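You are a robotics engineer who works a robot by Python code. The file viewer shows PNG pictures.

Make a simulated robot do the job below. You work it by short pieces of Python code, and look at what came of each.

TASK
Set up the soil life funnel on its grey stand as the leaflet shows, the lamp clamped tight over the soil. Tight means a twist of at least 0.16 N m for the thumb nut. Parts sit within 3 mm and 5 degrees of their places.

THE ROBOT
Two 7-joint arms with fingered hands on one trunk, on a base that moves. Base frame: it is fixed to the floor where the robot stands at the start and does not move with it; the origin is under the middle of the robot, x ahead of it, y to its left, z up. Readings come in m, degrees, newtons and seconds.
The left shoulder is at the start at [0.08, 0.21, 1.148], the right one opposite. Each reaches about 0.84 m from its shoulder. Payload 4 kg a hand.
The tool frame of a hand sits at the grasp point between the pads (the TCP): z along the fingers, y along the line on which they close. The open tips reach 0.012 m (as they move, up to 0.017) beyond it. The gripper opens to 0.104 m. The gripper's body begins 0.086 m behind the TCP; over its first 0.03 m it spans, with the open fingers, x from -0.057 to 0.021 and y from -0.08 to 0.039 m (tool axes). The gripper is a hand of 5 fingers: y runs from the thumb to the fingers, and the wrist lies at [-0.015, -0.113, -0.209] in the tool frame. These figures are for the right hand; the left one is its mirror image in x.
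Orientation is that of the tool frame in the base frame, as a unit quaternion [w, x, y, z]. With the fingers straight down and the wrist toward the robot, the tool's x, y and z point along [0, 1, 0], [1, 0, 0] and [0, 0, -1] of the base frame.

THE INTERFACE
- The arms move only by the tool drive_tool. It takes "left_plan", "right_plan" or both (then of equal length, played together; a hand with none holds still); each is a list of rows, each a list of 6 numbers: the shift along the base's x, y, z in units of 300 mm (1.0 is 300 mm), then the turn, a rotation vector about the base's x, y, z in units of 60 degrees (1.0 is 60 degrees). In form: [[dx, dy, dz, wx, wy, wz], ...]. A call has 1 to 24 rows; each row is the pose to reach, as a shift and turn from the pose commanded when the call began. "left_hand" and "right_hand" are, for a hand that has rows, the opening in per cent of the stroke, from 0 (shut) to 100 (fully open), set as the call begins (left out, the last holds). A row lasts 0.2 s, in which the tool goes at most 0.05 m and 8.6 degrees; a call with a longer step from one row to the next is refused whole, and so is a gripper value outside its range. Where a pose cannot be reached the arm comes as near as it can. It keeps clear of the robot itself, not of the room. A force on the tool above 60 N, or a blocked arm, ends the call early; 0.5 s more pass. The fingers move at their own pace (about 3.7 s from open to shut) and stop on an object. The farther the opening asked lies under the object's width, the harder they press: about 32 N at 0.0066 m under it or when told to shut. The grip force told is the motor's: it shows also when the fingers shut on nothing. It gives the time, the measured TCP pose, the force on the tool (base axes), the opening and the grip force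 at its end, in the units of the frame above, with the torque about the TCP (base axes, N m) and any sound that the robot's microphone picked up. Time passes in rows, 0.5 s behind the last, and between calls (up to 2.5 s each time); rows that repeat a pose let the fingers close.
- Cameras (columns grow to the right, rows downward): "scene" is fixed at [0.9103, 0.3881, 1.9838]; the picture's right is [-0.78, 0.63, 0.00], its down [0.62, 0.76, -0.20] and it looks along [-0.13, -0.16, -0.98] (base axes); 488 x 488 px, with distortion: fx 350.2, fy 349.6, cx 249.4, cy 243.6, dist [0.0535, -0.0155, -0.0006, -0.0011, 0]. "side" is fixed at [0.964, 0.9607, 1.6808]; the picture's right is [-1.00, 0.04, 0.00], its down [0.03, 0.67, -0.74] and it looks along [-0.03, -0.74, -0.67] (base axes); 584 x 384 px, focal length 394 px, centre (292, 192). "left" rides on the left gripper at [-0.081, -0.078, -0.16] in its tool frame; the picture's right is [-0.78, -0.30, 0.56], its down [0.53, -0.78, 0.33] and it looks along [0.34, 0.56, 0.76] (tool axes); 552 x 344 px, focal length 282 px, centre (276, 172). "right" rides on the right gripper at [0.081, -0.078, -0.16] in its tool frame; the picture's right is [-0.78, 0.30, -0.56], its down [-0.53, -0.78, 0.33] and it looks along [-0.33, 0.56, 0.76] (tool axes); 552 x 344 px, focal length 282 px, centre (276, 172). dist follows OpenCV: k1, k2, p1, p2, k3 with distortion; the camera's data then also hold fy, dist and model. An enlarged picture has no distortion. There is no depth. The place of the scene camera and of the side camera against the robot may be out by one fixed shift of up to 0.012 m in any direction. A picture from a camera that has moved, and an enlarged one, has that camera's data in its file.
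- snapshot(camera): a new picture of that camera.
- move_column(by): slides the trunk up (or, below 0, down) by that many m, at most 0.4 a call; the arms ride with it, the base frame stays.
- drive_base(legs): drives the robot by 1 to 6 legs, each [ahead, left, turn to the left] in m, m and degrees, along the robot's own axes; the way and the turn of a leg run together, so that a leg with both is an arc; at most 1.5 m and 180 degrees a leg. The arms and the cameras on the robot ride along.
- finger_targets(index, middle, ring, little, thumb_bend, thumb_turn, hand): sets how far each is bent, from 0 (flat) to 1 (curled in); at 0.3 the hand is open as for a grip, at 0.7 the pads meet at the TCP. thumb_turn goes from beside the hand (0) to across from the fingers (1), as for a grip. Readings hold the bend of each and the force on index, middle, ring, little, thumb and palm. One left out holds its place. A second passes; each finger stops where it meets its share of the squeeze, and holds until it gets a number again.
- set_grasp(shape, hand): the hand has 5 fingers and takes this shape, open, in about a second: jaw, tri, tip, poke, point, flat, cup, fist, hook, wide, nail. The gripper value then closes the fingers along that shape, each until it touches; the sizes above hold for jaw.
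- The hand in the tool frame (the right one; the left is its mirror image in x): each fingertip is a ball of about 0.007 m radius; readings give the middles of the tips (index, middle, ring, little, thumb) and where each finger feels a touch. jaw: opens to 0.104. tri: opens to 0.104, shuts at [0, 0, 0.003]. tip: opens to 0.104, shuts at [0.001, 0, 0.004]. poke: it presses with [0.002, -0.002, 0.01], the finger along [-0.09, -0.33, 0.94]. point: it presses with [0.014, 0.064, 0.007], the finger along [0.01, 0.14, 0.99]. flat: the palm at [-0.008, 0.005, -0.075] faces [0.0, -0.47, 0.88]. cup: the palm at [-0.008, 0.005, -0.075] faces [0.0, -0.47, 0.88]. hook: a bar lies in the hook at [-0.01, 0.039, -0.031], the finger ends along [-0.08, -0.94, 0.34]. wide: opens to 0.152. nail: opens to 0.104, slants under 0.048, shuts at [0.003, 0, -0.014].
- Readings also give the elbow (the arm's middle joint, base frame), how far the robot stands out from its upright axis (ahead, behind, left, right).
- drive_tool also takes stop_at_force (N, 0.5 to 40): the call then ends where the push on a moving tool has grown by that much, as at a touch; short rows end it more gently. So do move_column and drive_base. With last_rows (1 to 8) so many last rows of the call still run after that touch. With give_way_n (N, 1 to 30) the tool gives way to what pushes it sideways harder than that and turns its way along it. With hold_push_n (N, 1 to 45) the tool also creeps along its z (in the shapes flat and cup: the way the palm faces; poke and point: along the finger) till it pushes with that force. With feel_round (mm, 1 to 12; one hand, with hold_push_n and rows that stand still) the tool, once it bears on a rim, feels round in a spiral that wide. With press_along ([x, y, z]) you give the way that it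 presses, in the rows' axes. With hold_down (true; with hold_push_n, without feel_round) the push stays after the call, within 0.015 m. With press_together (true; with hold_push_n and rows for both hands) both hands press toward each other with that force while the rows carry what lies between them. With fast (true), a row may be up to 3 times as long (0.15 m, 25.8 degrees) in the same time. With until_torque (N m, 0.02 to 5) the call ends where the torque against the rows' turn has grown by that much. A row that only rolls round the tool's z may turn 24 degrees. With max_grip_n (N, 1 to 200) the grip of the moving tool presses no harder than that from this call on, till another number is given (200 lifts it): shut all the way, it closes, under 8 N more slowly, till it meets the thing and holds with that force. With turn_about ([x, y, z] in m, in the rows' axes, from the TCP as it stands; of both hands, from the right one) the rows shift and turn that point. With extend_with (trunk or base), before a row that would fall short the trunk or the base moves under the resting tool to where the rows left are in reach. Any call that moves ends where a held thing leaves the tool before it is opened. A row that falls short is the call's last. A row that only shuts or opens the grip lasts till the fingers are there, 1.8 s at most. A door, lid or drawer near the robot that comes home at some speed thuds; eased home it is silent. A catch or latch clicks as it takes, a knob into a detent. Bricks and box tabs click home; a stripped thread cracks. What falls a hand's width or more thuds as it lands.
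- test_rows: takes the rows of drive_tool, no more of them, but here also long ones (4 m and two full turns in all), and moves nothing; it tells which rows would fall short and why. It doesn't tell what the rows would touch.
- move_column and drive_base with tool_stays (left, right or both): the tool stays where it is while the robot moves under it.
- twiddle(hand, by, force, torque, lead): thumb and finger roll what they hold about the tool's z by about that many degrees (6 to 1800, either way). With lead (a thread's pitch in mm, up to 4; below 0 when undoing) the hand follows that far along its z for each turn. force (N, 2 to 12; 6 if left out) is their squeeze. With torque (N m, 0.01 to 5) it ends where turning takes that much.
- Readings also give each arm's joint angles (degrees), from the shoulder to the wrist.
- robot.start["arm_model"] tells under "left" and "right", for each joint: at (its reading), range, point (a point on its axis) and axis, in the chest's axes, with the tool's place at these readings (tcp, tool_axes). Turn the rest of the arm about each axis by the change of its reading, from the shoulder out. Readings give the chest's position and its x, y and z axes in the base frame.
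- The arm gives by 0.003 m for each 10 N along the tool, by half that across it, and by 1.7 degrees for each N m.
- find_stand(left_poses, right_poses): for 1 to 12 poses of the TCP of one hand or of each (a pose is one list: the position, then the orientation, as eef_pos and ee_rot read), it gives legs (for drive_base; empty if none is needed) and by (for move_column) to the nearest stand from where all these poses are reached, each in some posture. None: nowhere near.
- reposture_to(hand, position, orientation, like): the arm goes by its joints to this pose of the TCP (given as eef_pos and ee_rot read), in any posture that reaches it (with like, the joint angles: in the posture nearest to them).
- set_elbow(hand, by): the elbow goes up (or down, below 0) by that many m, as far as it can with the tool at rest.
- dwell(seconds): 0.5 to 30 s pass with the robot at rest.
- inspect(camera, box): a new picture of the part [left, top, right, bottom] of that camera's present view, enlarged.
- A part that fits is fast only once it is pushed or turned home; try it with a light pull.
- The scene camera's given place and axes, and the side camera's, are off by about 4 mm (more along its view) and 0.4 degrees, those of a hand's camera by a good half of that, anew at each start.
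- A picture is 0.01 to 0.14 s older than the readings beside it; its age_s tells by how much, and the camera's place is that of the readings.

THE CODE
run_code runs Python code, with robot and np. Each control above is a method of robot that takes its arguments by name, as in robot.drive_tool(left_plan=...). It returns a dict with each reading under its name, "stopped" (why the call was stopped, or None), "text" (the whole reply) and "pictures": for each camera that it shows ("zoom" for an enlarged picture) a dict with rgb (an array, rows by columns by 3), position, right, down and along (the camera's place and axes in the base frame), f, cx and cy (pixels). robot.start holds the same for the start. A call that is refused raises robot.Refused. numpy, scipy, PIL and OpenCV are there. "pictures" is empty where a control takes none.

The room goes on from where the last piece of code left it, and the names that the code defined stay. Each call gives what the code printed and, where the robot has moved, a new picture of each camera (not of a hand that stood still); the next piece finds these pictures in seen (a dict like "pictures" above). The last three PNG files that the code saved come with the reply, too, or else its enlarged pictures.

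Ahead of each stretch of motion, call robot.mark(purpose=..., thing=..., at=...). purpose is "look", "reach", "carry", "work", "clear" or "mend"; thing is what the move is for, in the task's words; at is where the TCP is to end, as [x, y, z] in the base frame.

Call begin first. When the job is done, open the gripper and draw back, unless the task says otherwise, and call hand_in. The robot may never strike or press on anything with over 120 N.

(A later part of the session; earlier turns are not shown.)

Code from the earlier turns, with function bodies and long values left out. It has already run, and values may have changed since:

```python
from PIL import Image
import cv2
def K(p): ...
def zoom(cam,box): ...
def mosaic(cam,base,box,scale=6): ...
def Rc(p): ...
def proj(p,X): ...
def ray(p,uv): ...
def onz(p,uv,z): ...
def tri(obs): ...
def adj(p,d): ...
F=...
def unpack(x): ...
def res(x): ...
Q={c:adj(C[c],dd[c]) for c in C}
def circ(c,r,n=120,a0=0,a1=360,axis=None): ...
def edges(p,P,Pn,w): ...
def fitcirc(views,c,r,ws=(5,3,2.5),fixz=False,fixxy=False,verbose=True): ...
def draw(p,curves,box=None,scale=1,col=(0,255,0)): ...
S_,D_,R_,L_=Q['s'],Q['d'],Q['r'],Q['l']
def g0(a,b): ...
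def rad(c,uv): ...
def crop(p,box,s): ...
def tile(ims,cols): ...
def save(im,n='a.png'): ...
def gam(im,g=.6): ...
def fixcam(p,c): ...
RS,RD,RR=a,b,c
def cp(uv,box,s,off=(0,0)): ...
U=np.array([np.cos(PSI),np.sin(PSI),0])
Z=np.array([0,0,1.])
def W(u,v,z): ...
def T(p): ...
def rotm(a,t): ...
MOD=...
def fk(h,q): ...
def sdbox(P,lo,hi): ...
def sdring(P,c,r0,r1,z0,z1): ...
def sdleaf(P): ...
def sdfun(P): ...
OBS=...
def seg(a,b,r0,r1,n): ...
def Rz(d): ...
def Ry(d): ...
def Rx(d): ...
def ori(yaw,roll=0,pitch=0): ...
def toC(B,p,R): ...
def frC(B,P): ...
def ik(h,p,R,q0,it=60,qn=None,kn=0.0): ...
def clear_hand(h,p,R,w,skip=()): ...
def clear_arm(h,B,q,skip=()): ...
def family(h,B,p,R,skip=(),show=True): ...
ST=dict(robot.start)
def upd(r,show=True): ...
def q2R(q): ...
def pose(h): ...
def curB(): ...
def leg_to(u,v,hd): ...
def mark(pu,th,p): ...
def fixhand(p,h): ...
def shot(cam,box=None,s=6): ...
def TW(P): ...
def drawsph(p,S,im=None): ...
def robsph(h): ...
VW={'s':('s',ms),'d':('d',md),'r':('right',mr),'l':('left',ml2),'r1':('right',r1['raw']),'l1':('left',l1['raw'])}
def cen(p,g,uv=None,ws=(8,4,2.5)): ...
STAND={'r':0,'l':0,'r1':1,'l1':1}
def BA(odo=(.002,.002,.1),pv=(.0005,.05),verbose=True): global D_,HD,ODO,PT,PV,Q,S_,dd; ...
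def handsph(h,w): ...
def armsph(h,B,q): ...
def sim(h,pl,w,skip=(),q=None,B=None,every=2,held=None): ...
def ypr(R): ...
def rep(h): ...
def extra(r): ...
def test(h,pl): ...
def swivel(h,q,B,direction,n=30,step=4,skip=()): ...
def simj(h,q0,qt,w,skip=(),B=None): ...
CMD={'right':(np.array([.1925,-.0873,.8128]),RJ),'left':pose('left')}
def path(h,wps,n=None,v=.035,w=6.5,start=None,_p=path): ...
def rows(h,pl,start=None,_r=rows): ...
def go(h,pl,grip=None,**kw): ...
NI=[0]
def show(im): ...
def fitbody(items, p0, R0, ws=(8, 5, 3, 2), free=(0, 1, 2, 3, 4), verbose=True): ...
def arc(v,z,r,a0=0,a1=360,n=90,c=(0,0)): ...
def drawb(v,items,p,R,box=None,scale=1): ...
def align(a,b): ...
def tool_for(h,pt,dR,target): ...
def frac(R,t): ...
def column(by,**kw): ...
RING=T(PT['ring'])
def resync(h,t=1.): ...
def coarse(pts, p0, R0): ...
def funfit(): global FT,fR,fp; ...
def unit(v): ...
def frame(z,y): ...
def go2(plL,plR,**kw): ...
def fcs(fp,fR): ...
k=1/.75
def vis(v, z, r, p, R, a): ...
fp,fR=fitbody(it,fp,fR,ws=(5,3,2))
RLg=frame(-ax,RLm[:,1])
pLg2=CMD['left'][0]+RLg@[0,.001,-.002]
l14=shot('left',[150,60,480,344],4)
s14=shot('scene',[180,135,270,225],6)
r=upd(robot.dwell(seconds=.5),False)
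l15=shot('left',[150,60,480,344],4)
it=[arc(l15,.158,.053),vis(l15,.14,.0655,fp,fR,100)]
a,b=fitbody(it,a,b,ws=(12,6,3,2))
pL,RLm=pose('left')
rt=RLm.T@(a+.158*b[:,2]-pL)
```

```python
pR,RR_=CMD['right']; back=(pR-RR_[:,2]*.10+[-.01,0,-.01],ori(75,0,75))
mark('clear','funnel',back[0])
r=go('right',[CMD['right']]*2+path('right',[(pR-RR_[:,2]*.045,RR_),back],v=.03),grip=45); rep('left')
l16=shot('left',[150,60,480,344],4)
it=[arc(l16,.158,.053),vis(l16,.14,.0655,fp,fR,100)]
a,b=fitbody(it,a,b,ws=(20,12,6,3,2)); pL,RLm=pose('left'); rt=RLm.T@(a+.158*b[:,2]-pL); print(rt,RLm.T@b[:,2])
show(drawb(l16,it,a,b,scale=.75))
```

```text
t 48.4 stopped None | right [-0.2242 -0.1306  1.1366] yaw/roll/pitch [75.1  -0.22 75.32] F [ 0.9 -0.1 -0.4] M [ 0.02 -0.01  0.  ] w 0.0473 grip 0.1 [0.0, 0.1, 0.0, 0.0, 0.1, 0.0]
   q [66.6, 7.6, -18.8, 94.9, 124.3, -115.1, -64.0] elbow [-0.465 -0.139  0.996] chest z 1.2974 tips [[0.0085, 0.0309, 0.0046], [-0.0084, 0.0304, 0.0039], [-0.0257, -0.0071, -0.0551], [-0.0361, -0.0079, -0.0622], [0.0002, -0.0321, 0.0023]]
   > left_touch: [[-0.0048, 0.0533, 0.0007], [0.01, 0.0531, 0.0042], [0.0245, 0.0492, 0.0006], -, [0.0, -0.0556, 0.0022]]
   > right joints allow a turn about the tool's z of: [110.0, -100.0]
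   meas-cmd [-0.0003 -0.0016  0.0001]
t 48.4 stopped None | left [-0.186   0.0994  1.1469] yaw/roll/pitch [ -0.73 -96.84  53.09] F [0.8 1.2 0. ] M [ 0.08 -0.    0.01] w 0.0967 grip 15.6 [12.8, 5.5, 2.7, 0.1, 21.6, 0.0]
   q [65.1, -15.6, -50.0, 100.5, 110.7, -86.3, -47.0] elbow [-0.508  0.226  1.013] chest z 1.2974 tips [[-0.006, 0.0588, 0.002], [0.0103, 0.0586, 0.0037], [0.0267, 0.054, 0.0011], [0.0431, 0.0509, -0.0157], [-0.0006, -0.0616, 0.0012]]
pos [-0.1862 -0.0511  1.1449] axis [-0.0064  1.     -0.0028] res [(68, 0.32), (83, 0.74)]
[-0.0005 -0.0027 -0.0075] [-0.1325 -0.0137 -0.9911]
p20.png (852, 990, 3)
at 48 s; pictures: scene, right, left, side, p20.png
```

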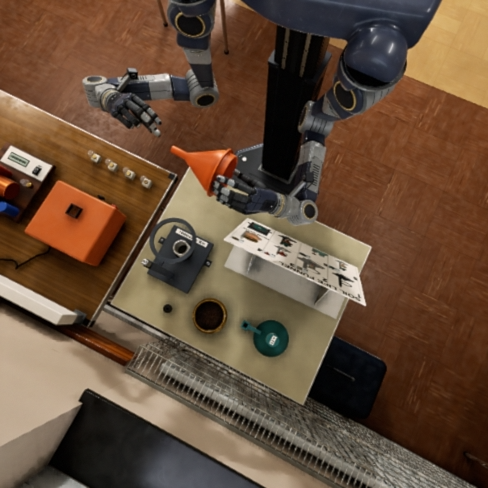

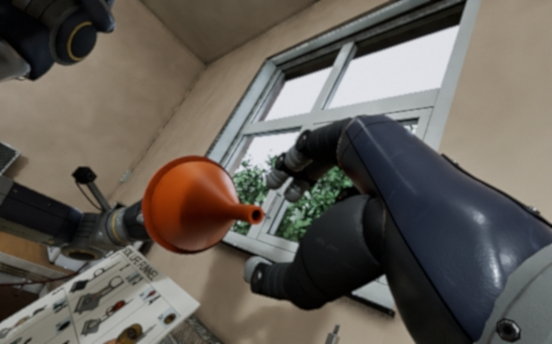

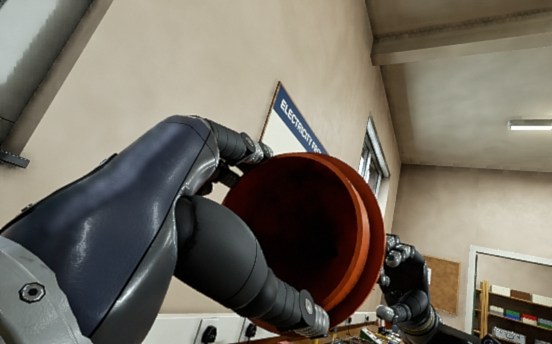

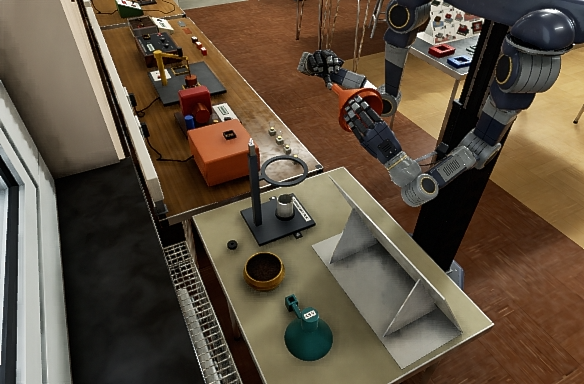

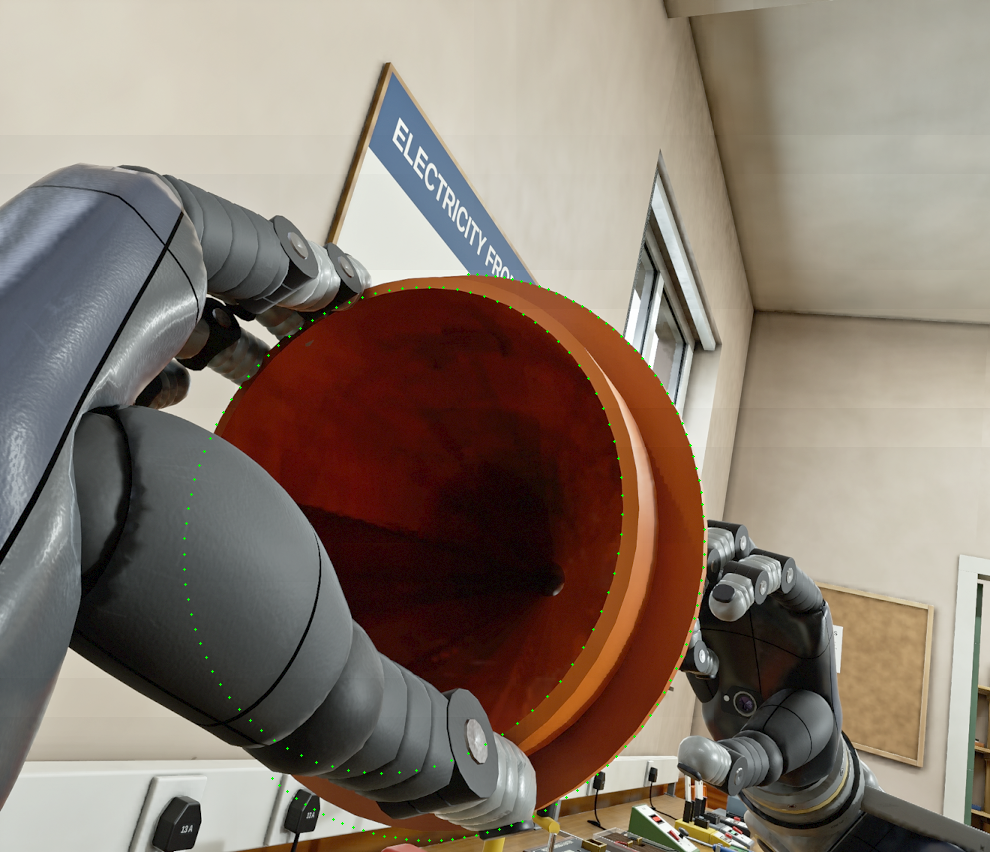

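```python
OBS.pop('fun2')
RF=ori(-70)@Ry(-3.5); hovF=np.r_[RING[:2],1.04]-RF@[0,-.003,-.007]
pl=path('left',[((-.135,.07,1.17),ori(-55,-22,35)),(np.r_[hovF[:2]+[-.012,.006],1.15],RF),(np.r_[hovF[:2],1.10],RF),(hovF,RF)],w=6)
held=np.array([[0.008,0,.145,.01],[0.006,0,.11,.012],[0.005,0,.08,.028],[0.003,0,.05,.042]])
ql=sim('left',pl,.11,every=3,held=held)
mark('carry','funnel',hovF-[0,0,.06])
r=go('left',pl)
l17=shot('left',[150,60,480,344],4); s17=shot('scene',[120,190,220,290],6); d17=shot('side',[235,115,335,235],6)
pL,RLm=pose('left'); b=frame(RLm@[-.09,-.01,-1],U); a=pL+RLm@rt-.158*b[:,2]
show(tile([gam(draw(v,fcs(a,b),scale=s)) for v,s in((l17,.7),(s17,1.3),(d17,1.1))],2))
```

```text
0 [-0.184  0.1    1.148] [ 65. -13. -53. 100. 111. -84. -47.] err 0.000 hand 0.097 leaf arm 0.089 leaf [-0.51  0.24  1.01] held 0.152 leaf
3 [-0.177  0.096  1.16 ] [ 64.  -3. -56. 109. 102. -77. -40.] err 0.000 hand 0.120 leaf arm 0.112 leaf [-0.49  0.29  1.  ] held 0.148 leaf
6 [-0.161  0.086  1.167] [ 57.  16. -60. 115.  94. -66. -28.] err 0.000 hand 0.152 leaf arm 0.144 leaf [-0.43  0.38  1.01] held 0.136 leaf
9 [-0.138  0.072  1.17 ] [ 47.  37. -59. 115.  83. -62. -12.] err 0.000 hand 0.141 leaf arm 0.195 leaf [-0.35  0.44  1.05] held 0.113 ring
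12 [-0.094  0.047  1.167] [ 31.  58. -57. 102.  80. -66.  -5.] err 0.000 hand 0.126 leaf arm 0.158 leaf [-0.25  0.44  1.13] held 0.071 ring
15 [-0.031  0.013  1.158] [ 15.  75. -59.  78.  81. -73. -10.] err 0.000 hand 0.093 stud arm 0.156 leaf [-0.18  0.39  1.21] held 0.051 ring
18 [ 0.    -0.003  1.101] [  7.  76. -64.  64.  79. -72. -17.] err 0.000 hand 0.043 stud arm 0.155 leaf [-0.17  0.35  1.22] held 0.044 post
21 [ 0.    -0.003  1.033] [  7.  69. -67.  63.  76. -66. -20.] err 0.000 hand 0.019 stud arm 0.137 leaf [-0.19  0.35  1.18] held 0.018 ring
t 53.8 stopped None | left [-0.001  -0.0028  1.0352] yaw/roll/pitch [-69.74  -3.6    0.02] F [-0.2 -0.4 -1.2] M [-0.01 -0.04  0.01] w 0.0959 grip 15.6 [13.7, 5.5, 2.2, 0.1, 20.9, 0.0]
   q [8.4, 67.7, -66.1, 66.5, 74.3, -66.7, -18.7] elbow [-0.184  0.355  1.176] chest z 1.2988 tips [[-0.0058, 0.0578, 0.0037], [0.0106, 0.0566, 0.0035], [0.0264, 0.0526, 0.0019], [0.0431, 0.0509, -0.0157], [-0.0012, -0.0623, 0.0014]]
   > left_touch: [[-0.0053, 0.0533, -0.0002], [0.0096, 0.0519, 0.0043], [0.0248, 0.0482, 0.0006], -, [0.0002, -0.0572, 0.0007]]
   > left joints allow a turn about the tool's z of: [60.0, -150.0]
   meas-cmd [-0.0013  0.      0.0022]
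p21.png (1590, 1848, 3)
at 54 s; pictures: scene, left, side, p21.png
```

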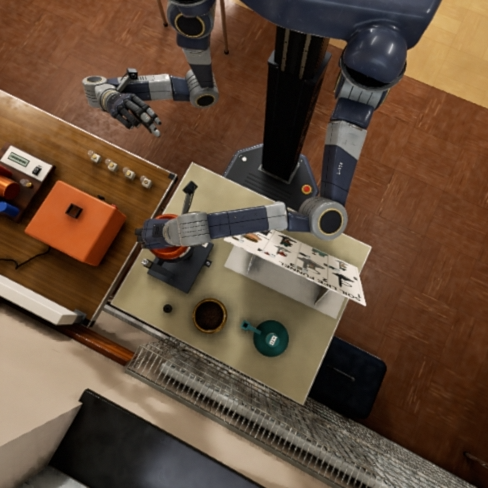

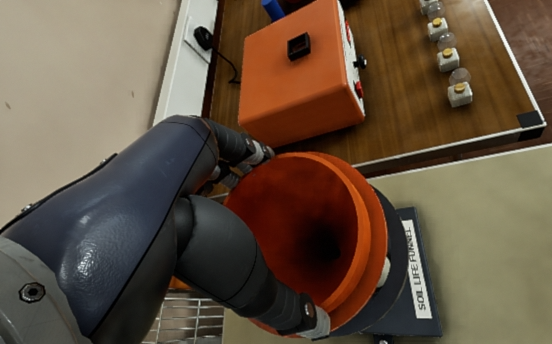

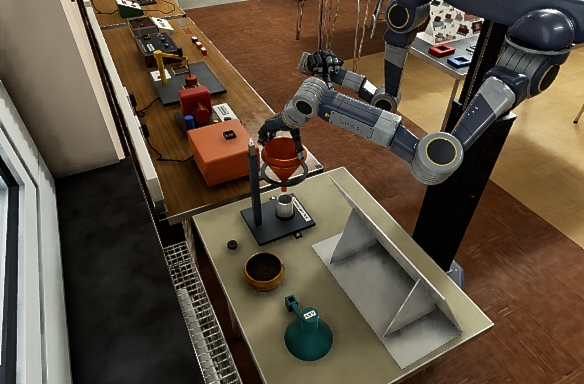

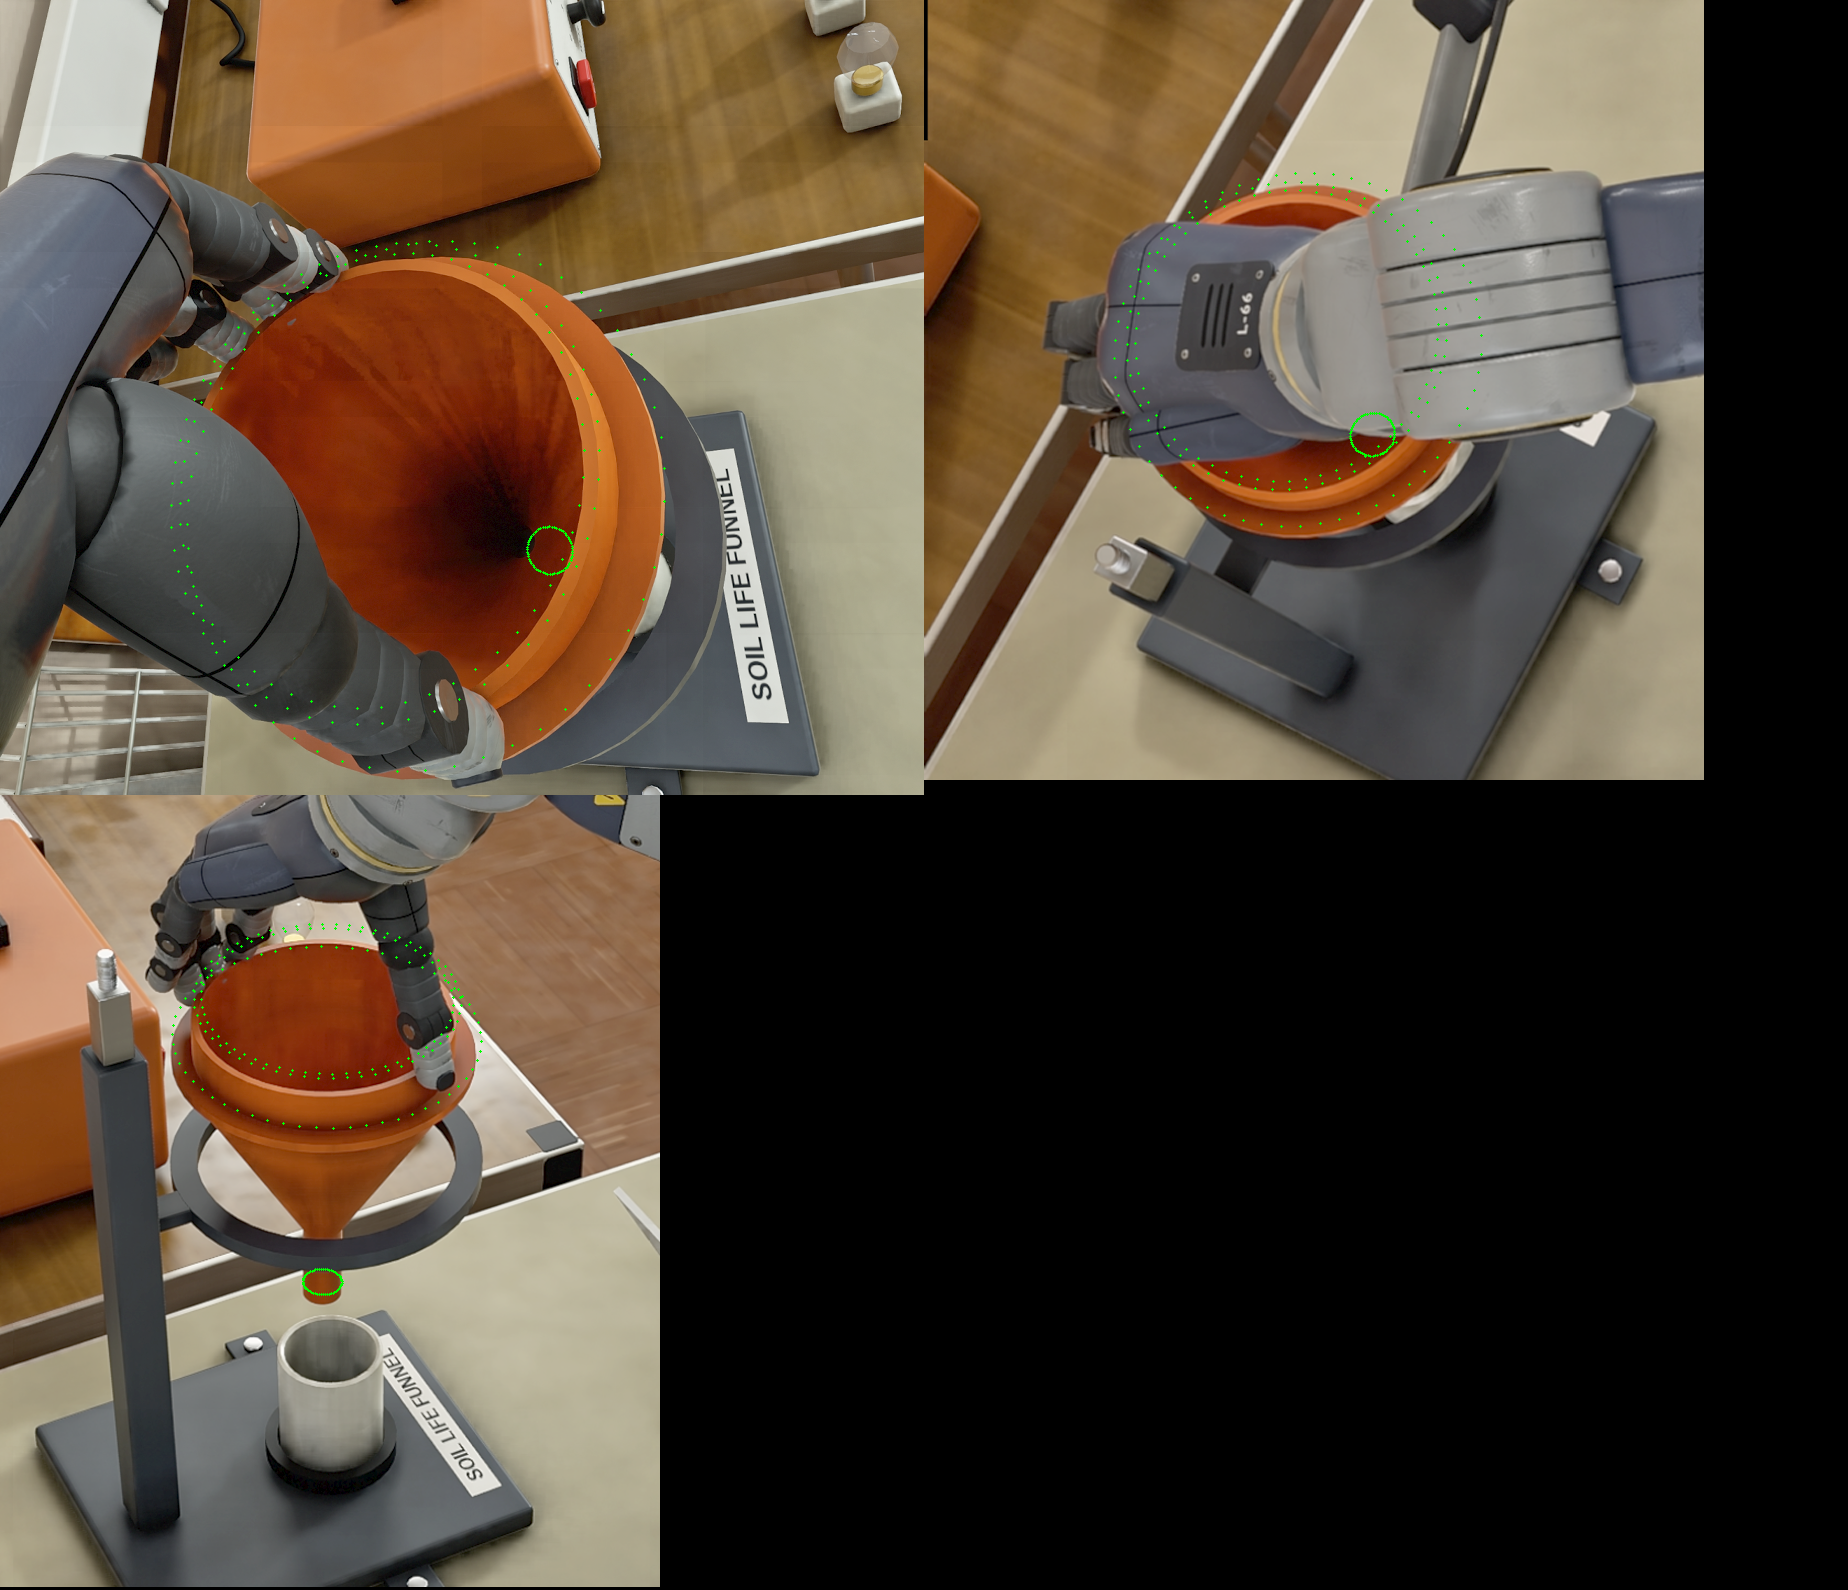

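```python
def refix(v):
    raw=v['raw']
    if 'toolR' in raw:
        h=v.get('hand','left'); q=fixhand(raw,h); q['hand']=h; return q
    q=fixcam(raw,'s' if abs(raw['position'][2]-1.9838)<1e-3 else 'd'); q['raw']=raw; return q
def subpix(v,uv,w=5):
    g=cv2.cvtColor(v['rgb'],cv2.COLOR_RGB2GRAY).astype(np.float32)
    return tuple(cv2.cornerSubPix(g,np.array([[uv]],np.float32),(w,w),(-1,-1),(3,30,.01))[0,0].astype(float))
VW['l17']=('left',l17['raw']); STAND['l17']=1
for n,uv in dict(lBL=(788,722),lTL=(748,722),lBR=(734,449)).items(): F[n]['l17']=subpix(l17,np.array(uv)/.7); print(np.array(uv)/.7,F[n]['l17'])
BA(pv=(.0007,.06)); RING=T(PT['ring'])
l17,s17,d17=[refix(v) for v in(l17,s17,d17)]
k=1/1.1
a,b=coarse([(d17,.158,.053,[(325*k,(1091-795)*k),(325*k,(946-795)*k),(199*k,(1020-795)*k)]),(d17,0,.009,[(322*k,(1304-795)*k),(303*k,(1291-795)*k)]),(s17,.139,.0655,[((1290-924)/1.3,537/1.3),((1175-924)/1.3,487/1.3),((1440-924)/1.3,465/1.3)])],a,b)
it=[arc(d17,.158,.053),vis(d17,0,.009,a,b,90),vis(s17,.158,.053,a,b,180),arc(s17,.141,.0655,-10,100)]
a,b=fitbody(it,a,b,ws=(5,3,2)); rim=a+.158*b[:,2]; print('rim',rim,'ring',RING,'tool',RLm.T@(rim-pL),RLm.T@b[:,2])
it2=[arc(l17,.158,.053),vis(l17,.141,.0655,a,b,100)]
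a2,b2=fitbody(it2,a,b,ws=(15,10,5,3,2)); print(a2+.158*b2[:,2])
show(tile([drawb(d17,it,a,b,[130,100,460,500],2),drawb(s17,it,a,b,[120,120,470,450],2),drawb(l17,it2,a2,b2,[250,330,1000,1136],1)],3))
```

```text
[1125.7143 1031.4286] (np.float64(1126.6007080078125), np.float64(1032.5870361328125))
[1068.5714 1031.4286] (np.float64(1067.770263671875), np.float64(1031.1187744140625))
[1048.5714  641.4286] (np.float64(1047.5726318359375), np.float64(640.2031860351562))
cost 44.08959600118776 odo [[-0.0005 -0.0003  0.0859]]
s [-0.0047 -0.0007 -0.0092] [-0.1614 -0.144  -0.3647]
d [-0.0017  0.0003  0.002 ] [-0.1052  0.0924 -0.1267]
right [0.0011 0.0021 0.0024] [0.3108 0.0212 0.1794]
left [-0.0012 -0.0003  0.0012] [-0.2687 -0.0172 -0.0032]
r [-0.     -0.0002 -0.0005] [-0.0543  0.0279  0.0323]
l [ 0.0001  0.0002 -0.0001] [ 0.0267 -0.0141 -0.0342]
r1 [0.     0.0002 0.0007] [ 0.0044  0.0256 -0.0797]
l1 [-0.0006 -0.0002  0.0003] [-0.0086  0.0133  0.0025]
r2 [0.0001 0.0005 0.0003] [ 0.0273 -0.0052 -0.0012]
r8 [ 0.0004  0.0001 -0.0003] [0.0167 0.0159 0.0284]
l17 [-0.     -0.0006 -0.0003] [-0.0348  0.0017  0.0335]
spout [-0.2087  0.0089  0.9183] 0.9
stud [ 0.0948 -0.0012  1.0952] 0.6
nut [0.1967 0.0428 0.7783] 0.6
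lamp [0.1305 0.3969 0.867 ] 0.7
ring [-0.0001 -0.0007  0.9594] 0.3
jar [ 0.1928 -0.0855  0.8264] 0.5
sv [0.1542 0.1821 0.8068] 0.6
coarse res [-1.3 -2.7 -0.1 -1.9  0.2  2.2 -1.6 -0.9]
pos [ 0.0027 -0.002   0.8785] axis [-0.0134  0.0146  0.9998] res [(87, 0.45), (90, 0.04), (49, 0.5), (70, 1.02)]
rim [0.0006 0.0003 1.0365] ring [-0.0001 -0.0007  0.9594] tool [ 0.0026 -0.0024 -0.0015] [-0.0702 -0.0181 -0.9974]
pos [ 0.0091 -0.0046  0.878 ] axis [-0.0628  0.0353  0.9974] res [(39, 1.08), (90, 0.24)]
[-0.0009  0.001   1.0356]
p22.png (806, 2250, 3)
at 54 s; pictures: none, as the robot has not moved
```

```python
def show(im):
    s=min(1,1900/max(im.shape[:2]))
    if s<1: im=cv2.resize(im,None,fx=s,fy=s,interpolation=cv2.INTER_AREA)
    NI[0]+=1; Image.fromarray(im).save('p%d.png'%NI[0])
it=[arc(d17,.158,.053),vis(d17,0,.009,a,b,90),vis(s17,.158,.053,a,b,180),arc(s17,.141,.066,70,150),arc(s17,.158,.056,255,310)]
a,b=fitbody(it,a,b,ws=(3,2)); rim=a+.158*b[:,2]; print(rim)
show(tile([drawb(d17,it,a,b,[130,100,460,500],2.4),drawb(s17,it,a,b,[120,120,470,450],2.6)],2))
for v in (S_,D_): print(T(fitcirc([v],PT['ring'],.069,ws=(3,2),fixz=True)[:3]))
print(fitcirc([(Q['r1'],90,270)],PT['ring'],.057,ws=(3,2),fixz=True,fixxy=True))
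```

```text
pos [ 0.0028 -0.0018  0.8787] axis [-0.0135  0.015   0.9998] res [(87, 0.44), (90, 0.04), (49, 0.64), (90, 0.37), (90, 0.12)]
[0.0007 0.0006 1.0367]
c [0.9415 0.0679 0.9594] dia 0.1378 med res 0.19 120
[-0.0002 -0.0006  0.9594]
c [0.9418 0.0678 0.9594] dia 0.1377 med res 0.02 123
[ 0.     -0.0008  0.9594]
c [0.9416 0.0678 0.9594] dia 0.1140 med res 0.50 122
[0.9416 0.0678 0.9594 0.057 ]
at 54 s; pictures: p23.png
```

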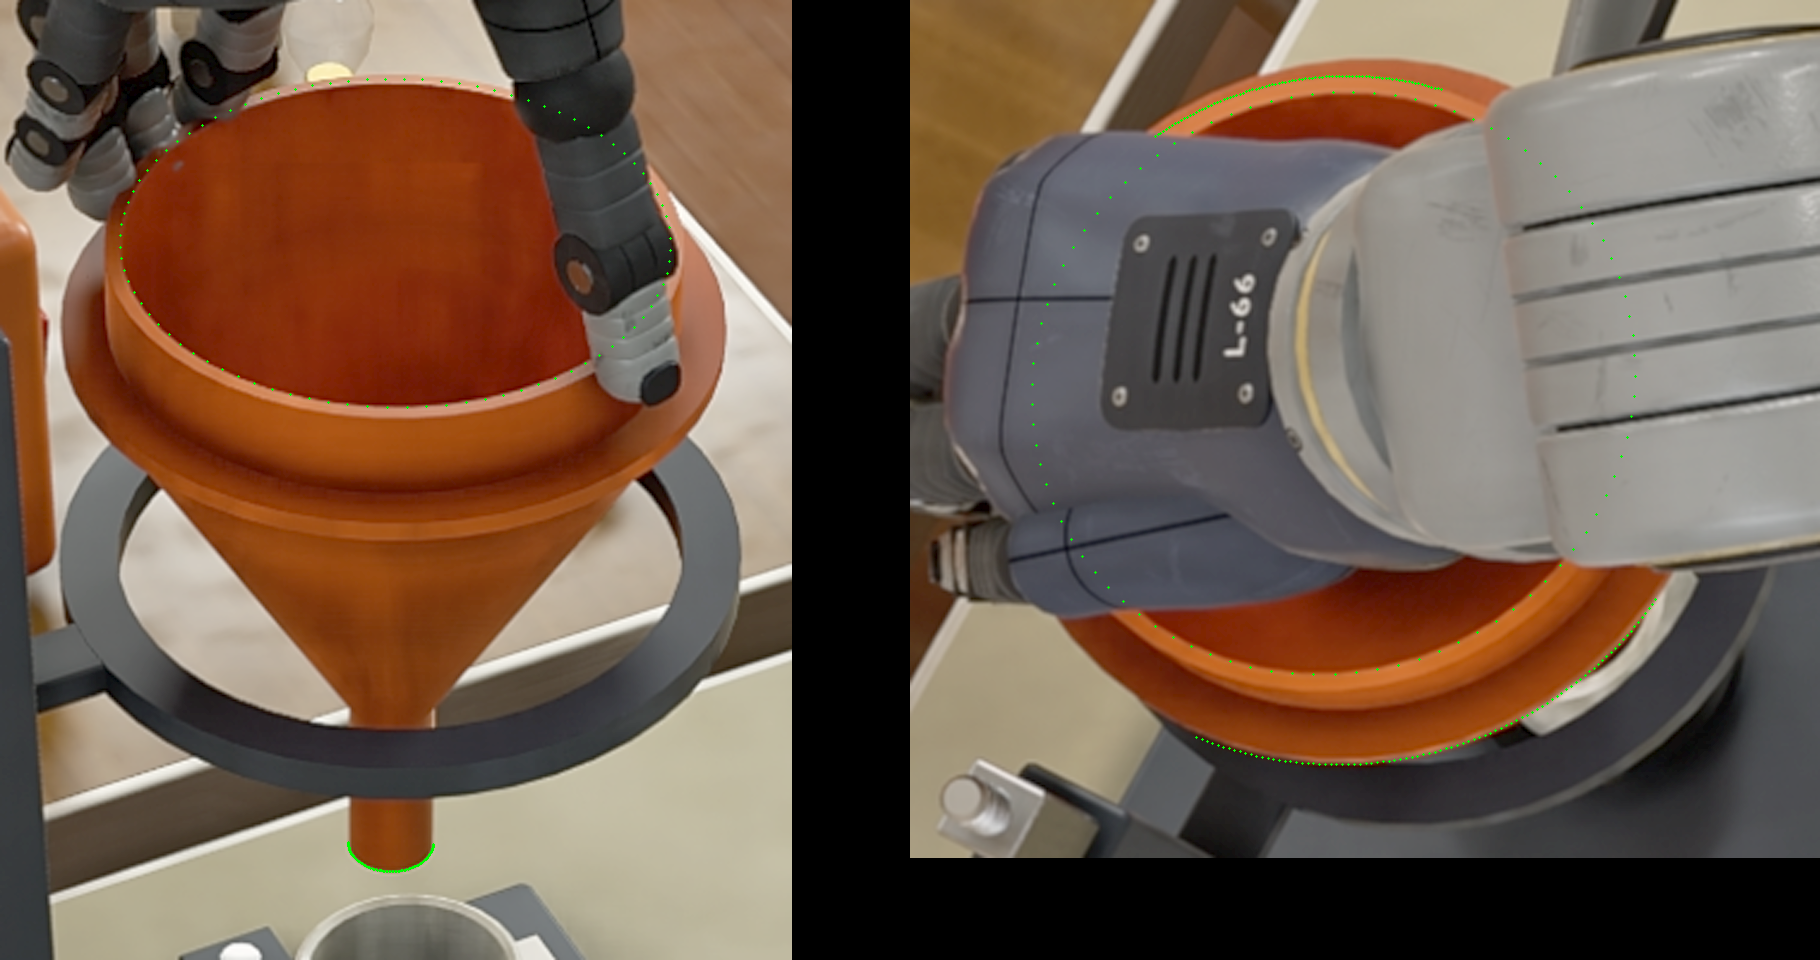

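```python
fl=a+.137*b[:,2]; dR=align(b[:,2],Z)
wp=[tool_for('left',fl,dR,[RING[0],RING[1],z]) for z in (.985,.9565)]
mark('carry','funnel',wp[-1][0])
r=go('left',path('left',wp,v=.005),stop_at_force=3)
s18=shot('scene',[120,190,220,290],6); d18=shot('side',[235,115,335,235],6)
dz=pose('left')[0][2]-pL[2]
it=[arc(d18,.158,.053),vis(s18,.158,.053,a,b,180),arc(s18,.141,.066,70,150),arc(s18,.158,.056,255,310)]
a3,b3=fitbody(it,[RING[0],RING[1],a[2]+dz],dR@b,ws=(5,3,2)); print('rim',a3+.158*b3[:,2])
show(tile([drawb(d18,it,a3,b3,[130,150,460,600],2.2),drawb(s18,it,a3,b3,[120,120,490,470],2.6)],2))
```

```text
t 57.1 stopped stopped in row 14 (left hand): the force on the tool changed by as much as was asked; the commanded pose now lies on the row's line, as far along as the tool got | left [-0.0022 -0.0053  0.9811] yaw/roll/pitch [-69.77  -3.87  -0.84] F [-0.   0.2  0.6] M [-0.01 -0.01 -0.04] w 0.0959 grip 15.1 [12.6, 6.0, 2.4, 0.1, 20.2, 0.1]
   q [7.1, 62.5, -67.3, 62.8, 71.7, -62.6, -22.1] elbow [-0.194  0.346  1.153] chest z 1.2988 tips [[-0.0058, 0.0586, 0.0032], [0.0106, 0.0566, 0.0035], [0.027, 0.0527, 0.0018], [0.0431, 0.0509, -0.0157], [-0.0012, -0.0623, 0.0014]]
   > left_touch: [[-0.0056, 0.0538, 0.0003], [0.0093, 0.0517, 0.0036], [0.0243, 0.0494, 0.002], -, [-0.0001, -0.0572, 0.0013]]
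   > left joints allow a turn about the tool's z of: [50.0, -140.0]
   > stopped in row 14 (left hand): the force on the tool changed by as much as was asked; the commanded pose now lies on the row's line, as far along as the tool got
   meas-cmd [-0.0016 -0.0012  0.0073]
pos [-0.0004 -0.0004  0.8238] axis [-0.0008 -0.0081  1.    ] res [(86, 0.27), (50, 0.27), (90, 0.3), (90, 0.05)]
rim [-0.0005 -0.0017  0.9818]
at 57 s; pictures: scene, left, side, p24.png
```

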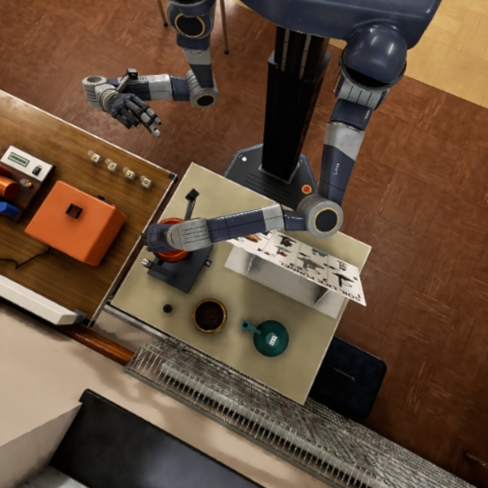

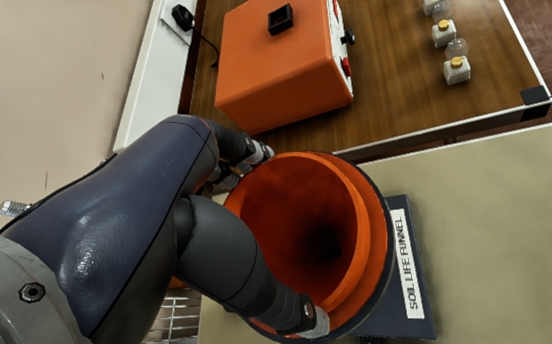

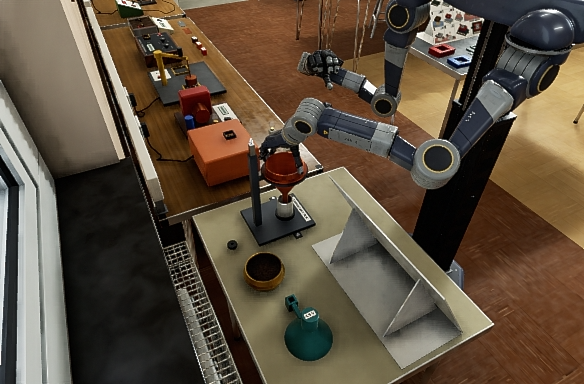

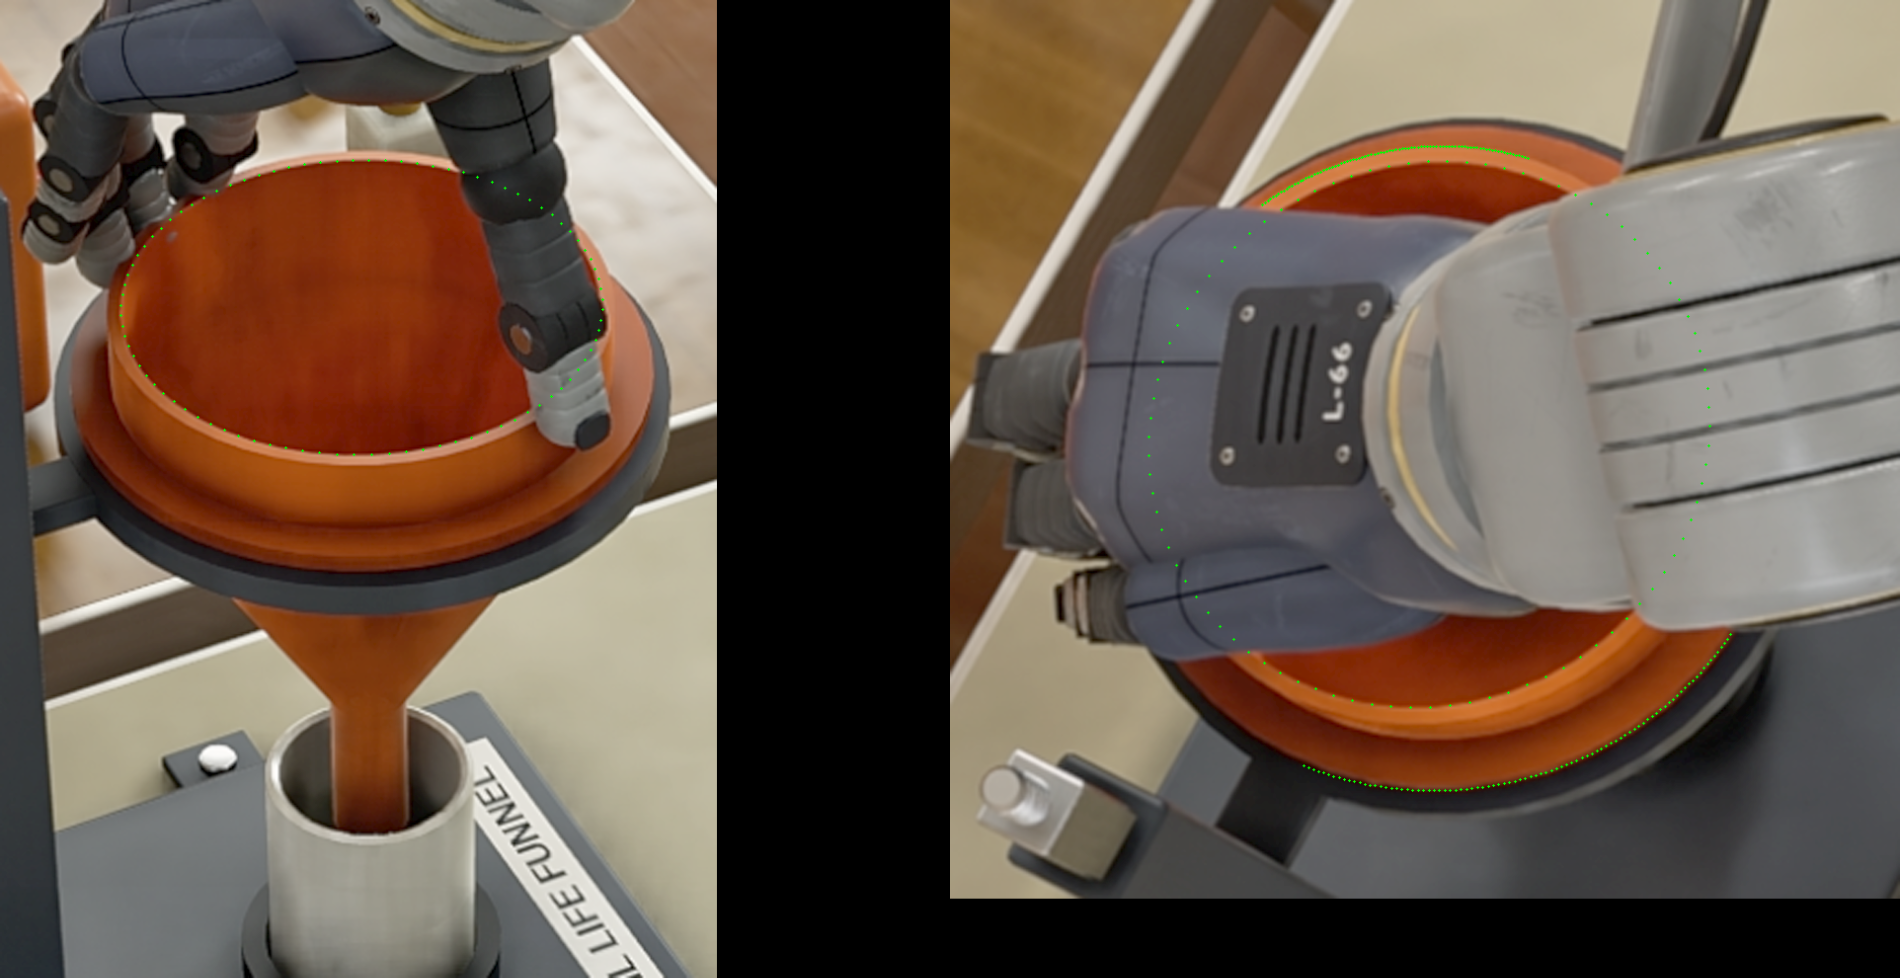

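```python
OBS['fun2']=lambda P:sdring(P,(0,0),0,.058,.93,.982)
SV=T(PT['sv']); LP=T(PT['lamp']); NT=T(PT['nut']); SD=T(PT['stud'])
def chain(B,q,segs,start,verbose=True):
    st=start
    for name,wps,w,sk in segs:
        pl=path('left',wps,start=st,n=20); mh=ma=(9,''); me=0; mj=999
        for p,R in pl:
            q,e=ik('left',*toC(B,p,R),q); me=max(me,e); mh=min(mh,clear_hand('left',p,R,w,sk)); ma=min(ma,clear_arm('left',B,q,sk)); mj=min(mj,np.minimum(q-MOD['left']['rg'][:,0],MOD['left']['rg'][:,1]-q).min())
        print('  %-10s err %.3f margin %3d hand %.3f %-6s arm %.3f %-6s'%(name,me,mj,*mh,*ma),q.round(0),frC(B,fk('left',q)[2])[3].round(2)); st=pl[-1]
segs=[('sieve',[((.154,.182,1.0),ori(-65)),((.154,.182,.798),ori(-65))],.13,('sieve','table')),
('sv place',[((.154,.182,.95),ori(-65)),((.05,.12,1.08),ori(-70)),((0,0,1.06),ori(-70)),((0,0,1.0),ori(-70))],.11,('sieve','table','fun2')),
('lamp',[((0,0,1.12),ori(-70)),((.11,.3,1.08),ori(-95)),((.13,.397,.95),ori(-110)),((.13,.397,.85),ori(-110))],.08,('sieve','lamp','fun2')),
('lamp pl',[((.13,.397,.97),ori(-110)),((.1,.25,1.18),ori(-70)),((0,0,1.2),ori(-20)),((0,0,1.135),ori(-20))],.04,('sieve','lamp')),
('nut',[((0,0,1.2),ori(-20)),((.18,.12,1.15),ori(-50)),((.1967,.06,.9),ori(-60)),((.1967,.043,.775),ori(-60))],.045,('sieve','lamp','table')),
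('nut pl',[((.1967,.06,.9),ori(-60)),((.17,.06,1.13),ori(-60)),((.095,0,1.11),ori(-60))],.03,('sieve','lamp','table','stud'))]
q0=np.array(ST['left_joint angles'])
for B in [(-.40,.22,-20,1.33),(-.40,.22,-30,1.37),(-.40,.22,-40,1.41),(-.42,.20,-45,1.41)]:
    print(B); p,R,_,_=fk('left',q0); st=(frC(B,p),Rz(B[2])@R); print(' rides to',st[0])
    st=(np.array([0,0,1.13]),ori(-70)); q=q0; B0=np.array(curB())
    for t in np.linspace(0,1,10): q,_=ik('left',*toC(B0+(np.array(B)-B0)*t,*st),q)
    chain(B,q,segs,st)
```

```text
(-0.4, 0.22, -20, 1.33)
 rides to [ 0.0739 -0.0436  1.0161]
  sieve      err 0.000 margin  37 hand 0.001 stud   arm 0.013 leaf   [ 44.  38. -81.  58.  65. -39. -41.] [-0.1   0.48  1.09]
  sv place   err 0.000 margin  40 hand -0.001 stud   arm 0.017 leaf   [ 19.  53. -81.  93.  41. -64.  20.] [-0.02  0.41  1.15]
  lamp       err 0.000 margin  20 hand 0.021 stud   arm 0.046 leaf   [  62.   48.  -74.   50.   85.  -85. -109.] [-0.1   0.55  1.13]
  lamp pl    err 0.000 margin  11 hand 0.060 stud   arm 0.049 leaf   [   2.   83.  -81.   96.   47. -100.   87.] [0.03 0.32 1.29]
  nut        err 0.000 margin  11 hand 0.017 ring   arm 0.042 leaf   [ -1.  50. -68.  16.  87. -26. -44.] [-0.04  0.33  1.13]
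  nut pl     err 0.000 margin  19 hand 0.018 ring   arm 0.043 leaf   [ 18.  78. -79.  84.  61. -66.  26.] [0.04 0.4  1.26]
(-0.4, 0.22, -30, 1.37)
 rides to [ 0.021  -0.1218  1.0561]
  sieve      err 0.000 margin  36 hand 0.001 stud   arm 0.031 leaf   [ 61.  34. -87.  57.  68. -35. -49.] [-0.1   0.47  1.12]
  sv place   err 0.000 margin  33 hand -0.001 stud   arm 0.034 leaf   [ 37.  43. -87.  98.  33. -63.  19.] [-0.03  0.41  1.15]
  lamp       err 0.000 margin  19 hand 0.021 stud   arm 0.069 leaf   [  78.   46.  -80.   47.   86.  -82. -116.] [-0.1   0.53  1.16]
  lamp pl    err 0.000 margin   7 hand 0.060 stud   arm 0.077 leaf   [  14.   74.  -83.  104.   39. -103.   90.] [0.05 0.3  1.29]
  nut        err 0.000 margin   7 hand 0.017 ring   arm 0.064 leaf   [ 13.  45. -73.  20.  90. -21. -47.] [-0.02  0.32  1.15]
  nut pl     err 0.000 margin  22 hand 0.018 ring   arm 0.067 leaf   [ 34.  73. -84.  93.  55. -64.  30.] [0.06 0.4  1.28]
(-0.4, 0.22, -40, 1.41)
 rides to [-0.0448 -0.1897  1.0961]
  sieve      err 0.000 margin  15 hand 0.001 stud   arm 0.049 leaf   [ 78.  31. -93.  53.  77. -31. -61.] [-0.09  0.44  1.15]
  sv place   err 0.000 margin  14 hand -0.001 stud   arm 0.053 leaf   [ 60.  33. -97. 101.  25. -60.  14.] [-0.06  0.41  1.16]
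  lamp       err 0.000 margin   1 hand 0.021 stud   arm 0.074 leaf   [  90.   45.  -85.   40.   89.  -78. -125.] [-0.08  0.51  1.2 ]
  lamp pl    err 0.000 margin   0 hand 0.060 stud   arm 0.109 leaf   [  27.   55.  -81.  111.   20. -109.   83.] [0.04 0.3  1.24]
  nut        err 0.000 margin   0 hand 0.017 ring   arm 0.084 leaf   [ 25.  39. -67.  18.  96. -19. -62.] [-0.02  0.3   1.17]
  nut pl     err 0.000 margin  21 hand 0.018 ring   arm 0.086 leaf   [ 51.  61. -86. 100.  45. -66.  28.] [0.05 0.4  1.26]
(-0.42, 0.2, -45, 1.41)
 rides to [-0.1019 -0.2391  1.0961]
  sieve      err 0.000 margin   5 hand 0.001 stud   arm 0.042 leaf   [ 87.  31. -88.  51.  79. -36. -71.] [-0.12  0.41  1.15]
  sv place   err 0.000 margin   2 hand -0.001 stud   arm 0.046 leaf   [  79.   30. -102.  105.   28.  -60.    4.] [-0.1   0.4   1.15]
  lamp       err 0.000 margin   0 hand 0.021 stud   arm 0.075 leaf   [  89.   45.  -66.   29.   77.  -85. -133.] [-0.08  0.45  1.19]
  lamp pl    err 0.000 margin   0 hand 0.060 stud   arm 0.085 leaf   [  42.   55.  -86.  118.   21. -107.   82.] [0.03 0.3  1.24]
  nut        err 0.000 margin   0 hand 0.017 ring   arm 0.077 leaf   [ 38.  38. -67.  21.  95. -22. -67.] [-0.04  0.29  1.17]
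  nut pl     err 0.000 margin  23 hand 0.018 ring   arm 0.080 leaf   [ 64.  59. -86. 103.  47. -66.  22.] [0.02 0.4  1.25]
at 57 s; pictures: none, as the robot has not moved
```

```python
for uv in [(548,655),(650,778),(795,790),(924,690),(925,548),(680,431),(560,515)]: print(np.round([np.linalg.norm(onz(RS,uv,z)[:2]-[.0034,.0003]) for z in(.17,.2,.23)],3),end=' ')
print()
p,R=CMD['left']; up=(np.array([-.012,0,1.075]),ori(-70))
mark('clear','funnel',up[0]+[0,0,.08])
r=go('left',[CMD['left']]*2+path('left',[(p+[0,0,.025],R),up],v=.025),grip=87)
column(.08)
s19=shot('scene',[120,190,220,290],6); d19=shot('side',[235,115,335,235],6); l19=shot('left',[230,100,500,344],4)
it=[arc(d19,.158,.053),arc(s19,.158,.053)]
a3,b3=fitbody(it,a3,np.eye(3),ws=(4,3,2)); print('rim',a3+.158*b3[:,2])
it2=[arc(l19,.158,.053)]; a4,b4=fitbody(it2,a3,np.eye(3),ws=(15,8,4,2),free=(0,1,2)); print(a4+[0,0,.158])
show(tile([drawb(d19,it,a3,b3,[130,150,460,600],1.6),drawb(s19,it,a3,b3,[120,120,490,470],1.8),drawb(l19,it2,a4,b4,None,.65)],3))
```

```text
[0.252 0.258 0.264] [0.249 0.261 0.273] [0.252 0.26  0.268] [0.284 0.277 0.272] [0.31  0.292 0.275] [0.308 0.29  0.272] [0.284 0.277 0.271] 
t 60.5 stopped None | left [-0.012   0.0023  1.0746] yaw/roll/pitch [-69.89  -0.06  -0.15] F [-0.1 -0.8 -0.3] M [-0.03  0.01  0.01] w 0.1327 grip 0.0 [0.0, 0.0, 0.0, 0.0, 0.0, 0.1]
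   q [9.9, 70.5, -64.9, 73.7, 71.6, -70.8, -13.4] elbow [-0.183  0.364  1.191] chest z 1.2989 tips [[-0.006, 0.0719, -0.0053], [0.0106, 0.0741, -0.0051], [0.0275, 0.0736, -0.0094], [0.043, 0.0699, -0.0287], [0.0002, -0.074, -0.0073]]
   > left joints allow a turn about the tool's z of: [70.0, -160.0]
   meas-cmd [-0.      0.0023 -0.0004]
right meas-cmd [ 0.0005 -0.0008  0.001 ]
left meas-cmd [-0.0004  0.0028 -0.0008]
pos [-0.0001  0.0003  0.8234] axis [-0.0018 -0.0085  1.    ] res [(90, 0.24), (77, 0.24)]
rim [-0.0004 -0.001   0.9814]
pos [-0.0024  0.0006  0.834 ] axis [0. 0. 1.] res [(75, 0.55)]
[-0.0024  0.0006  0.992 ]
at 62 s; pictures: scene, right, left, side, p25.png
```

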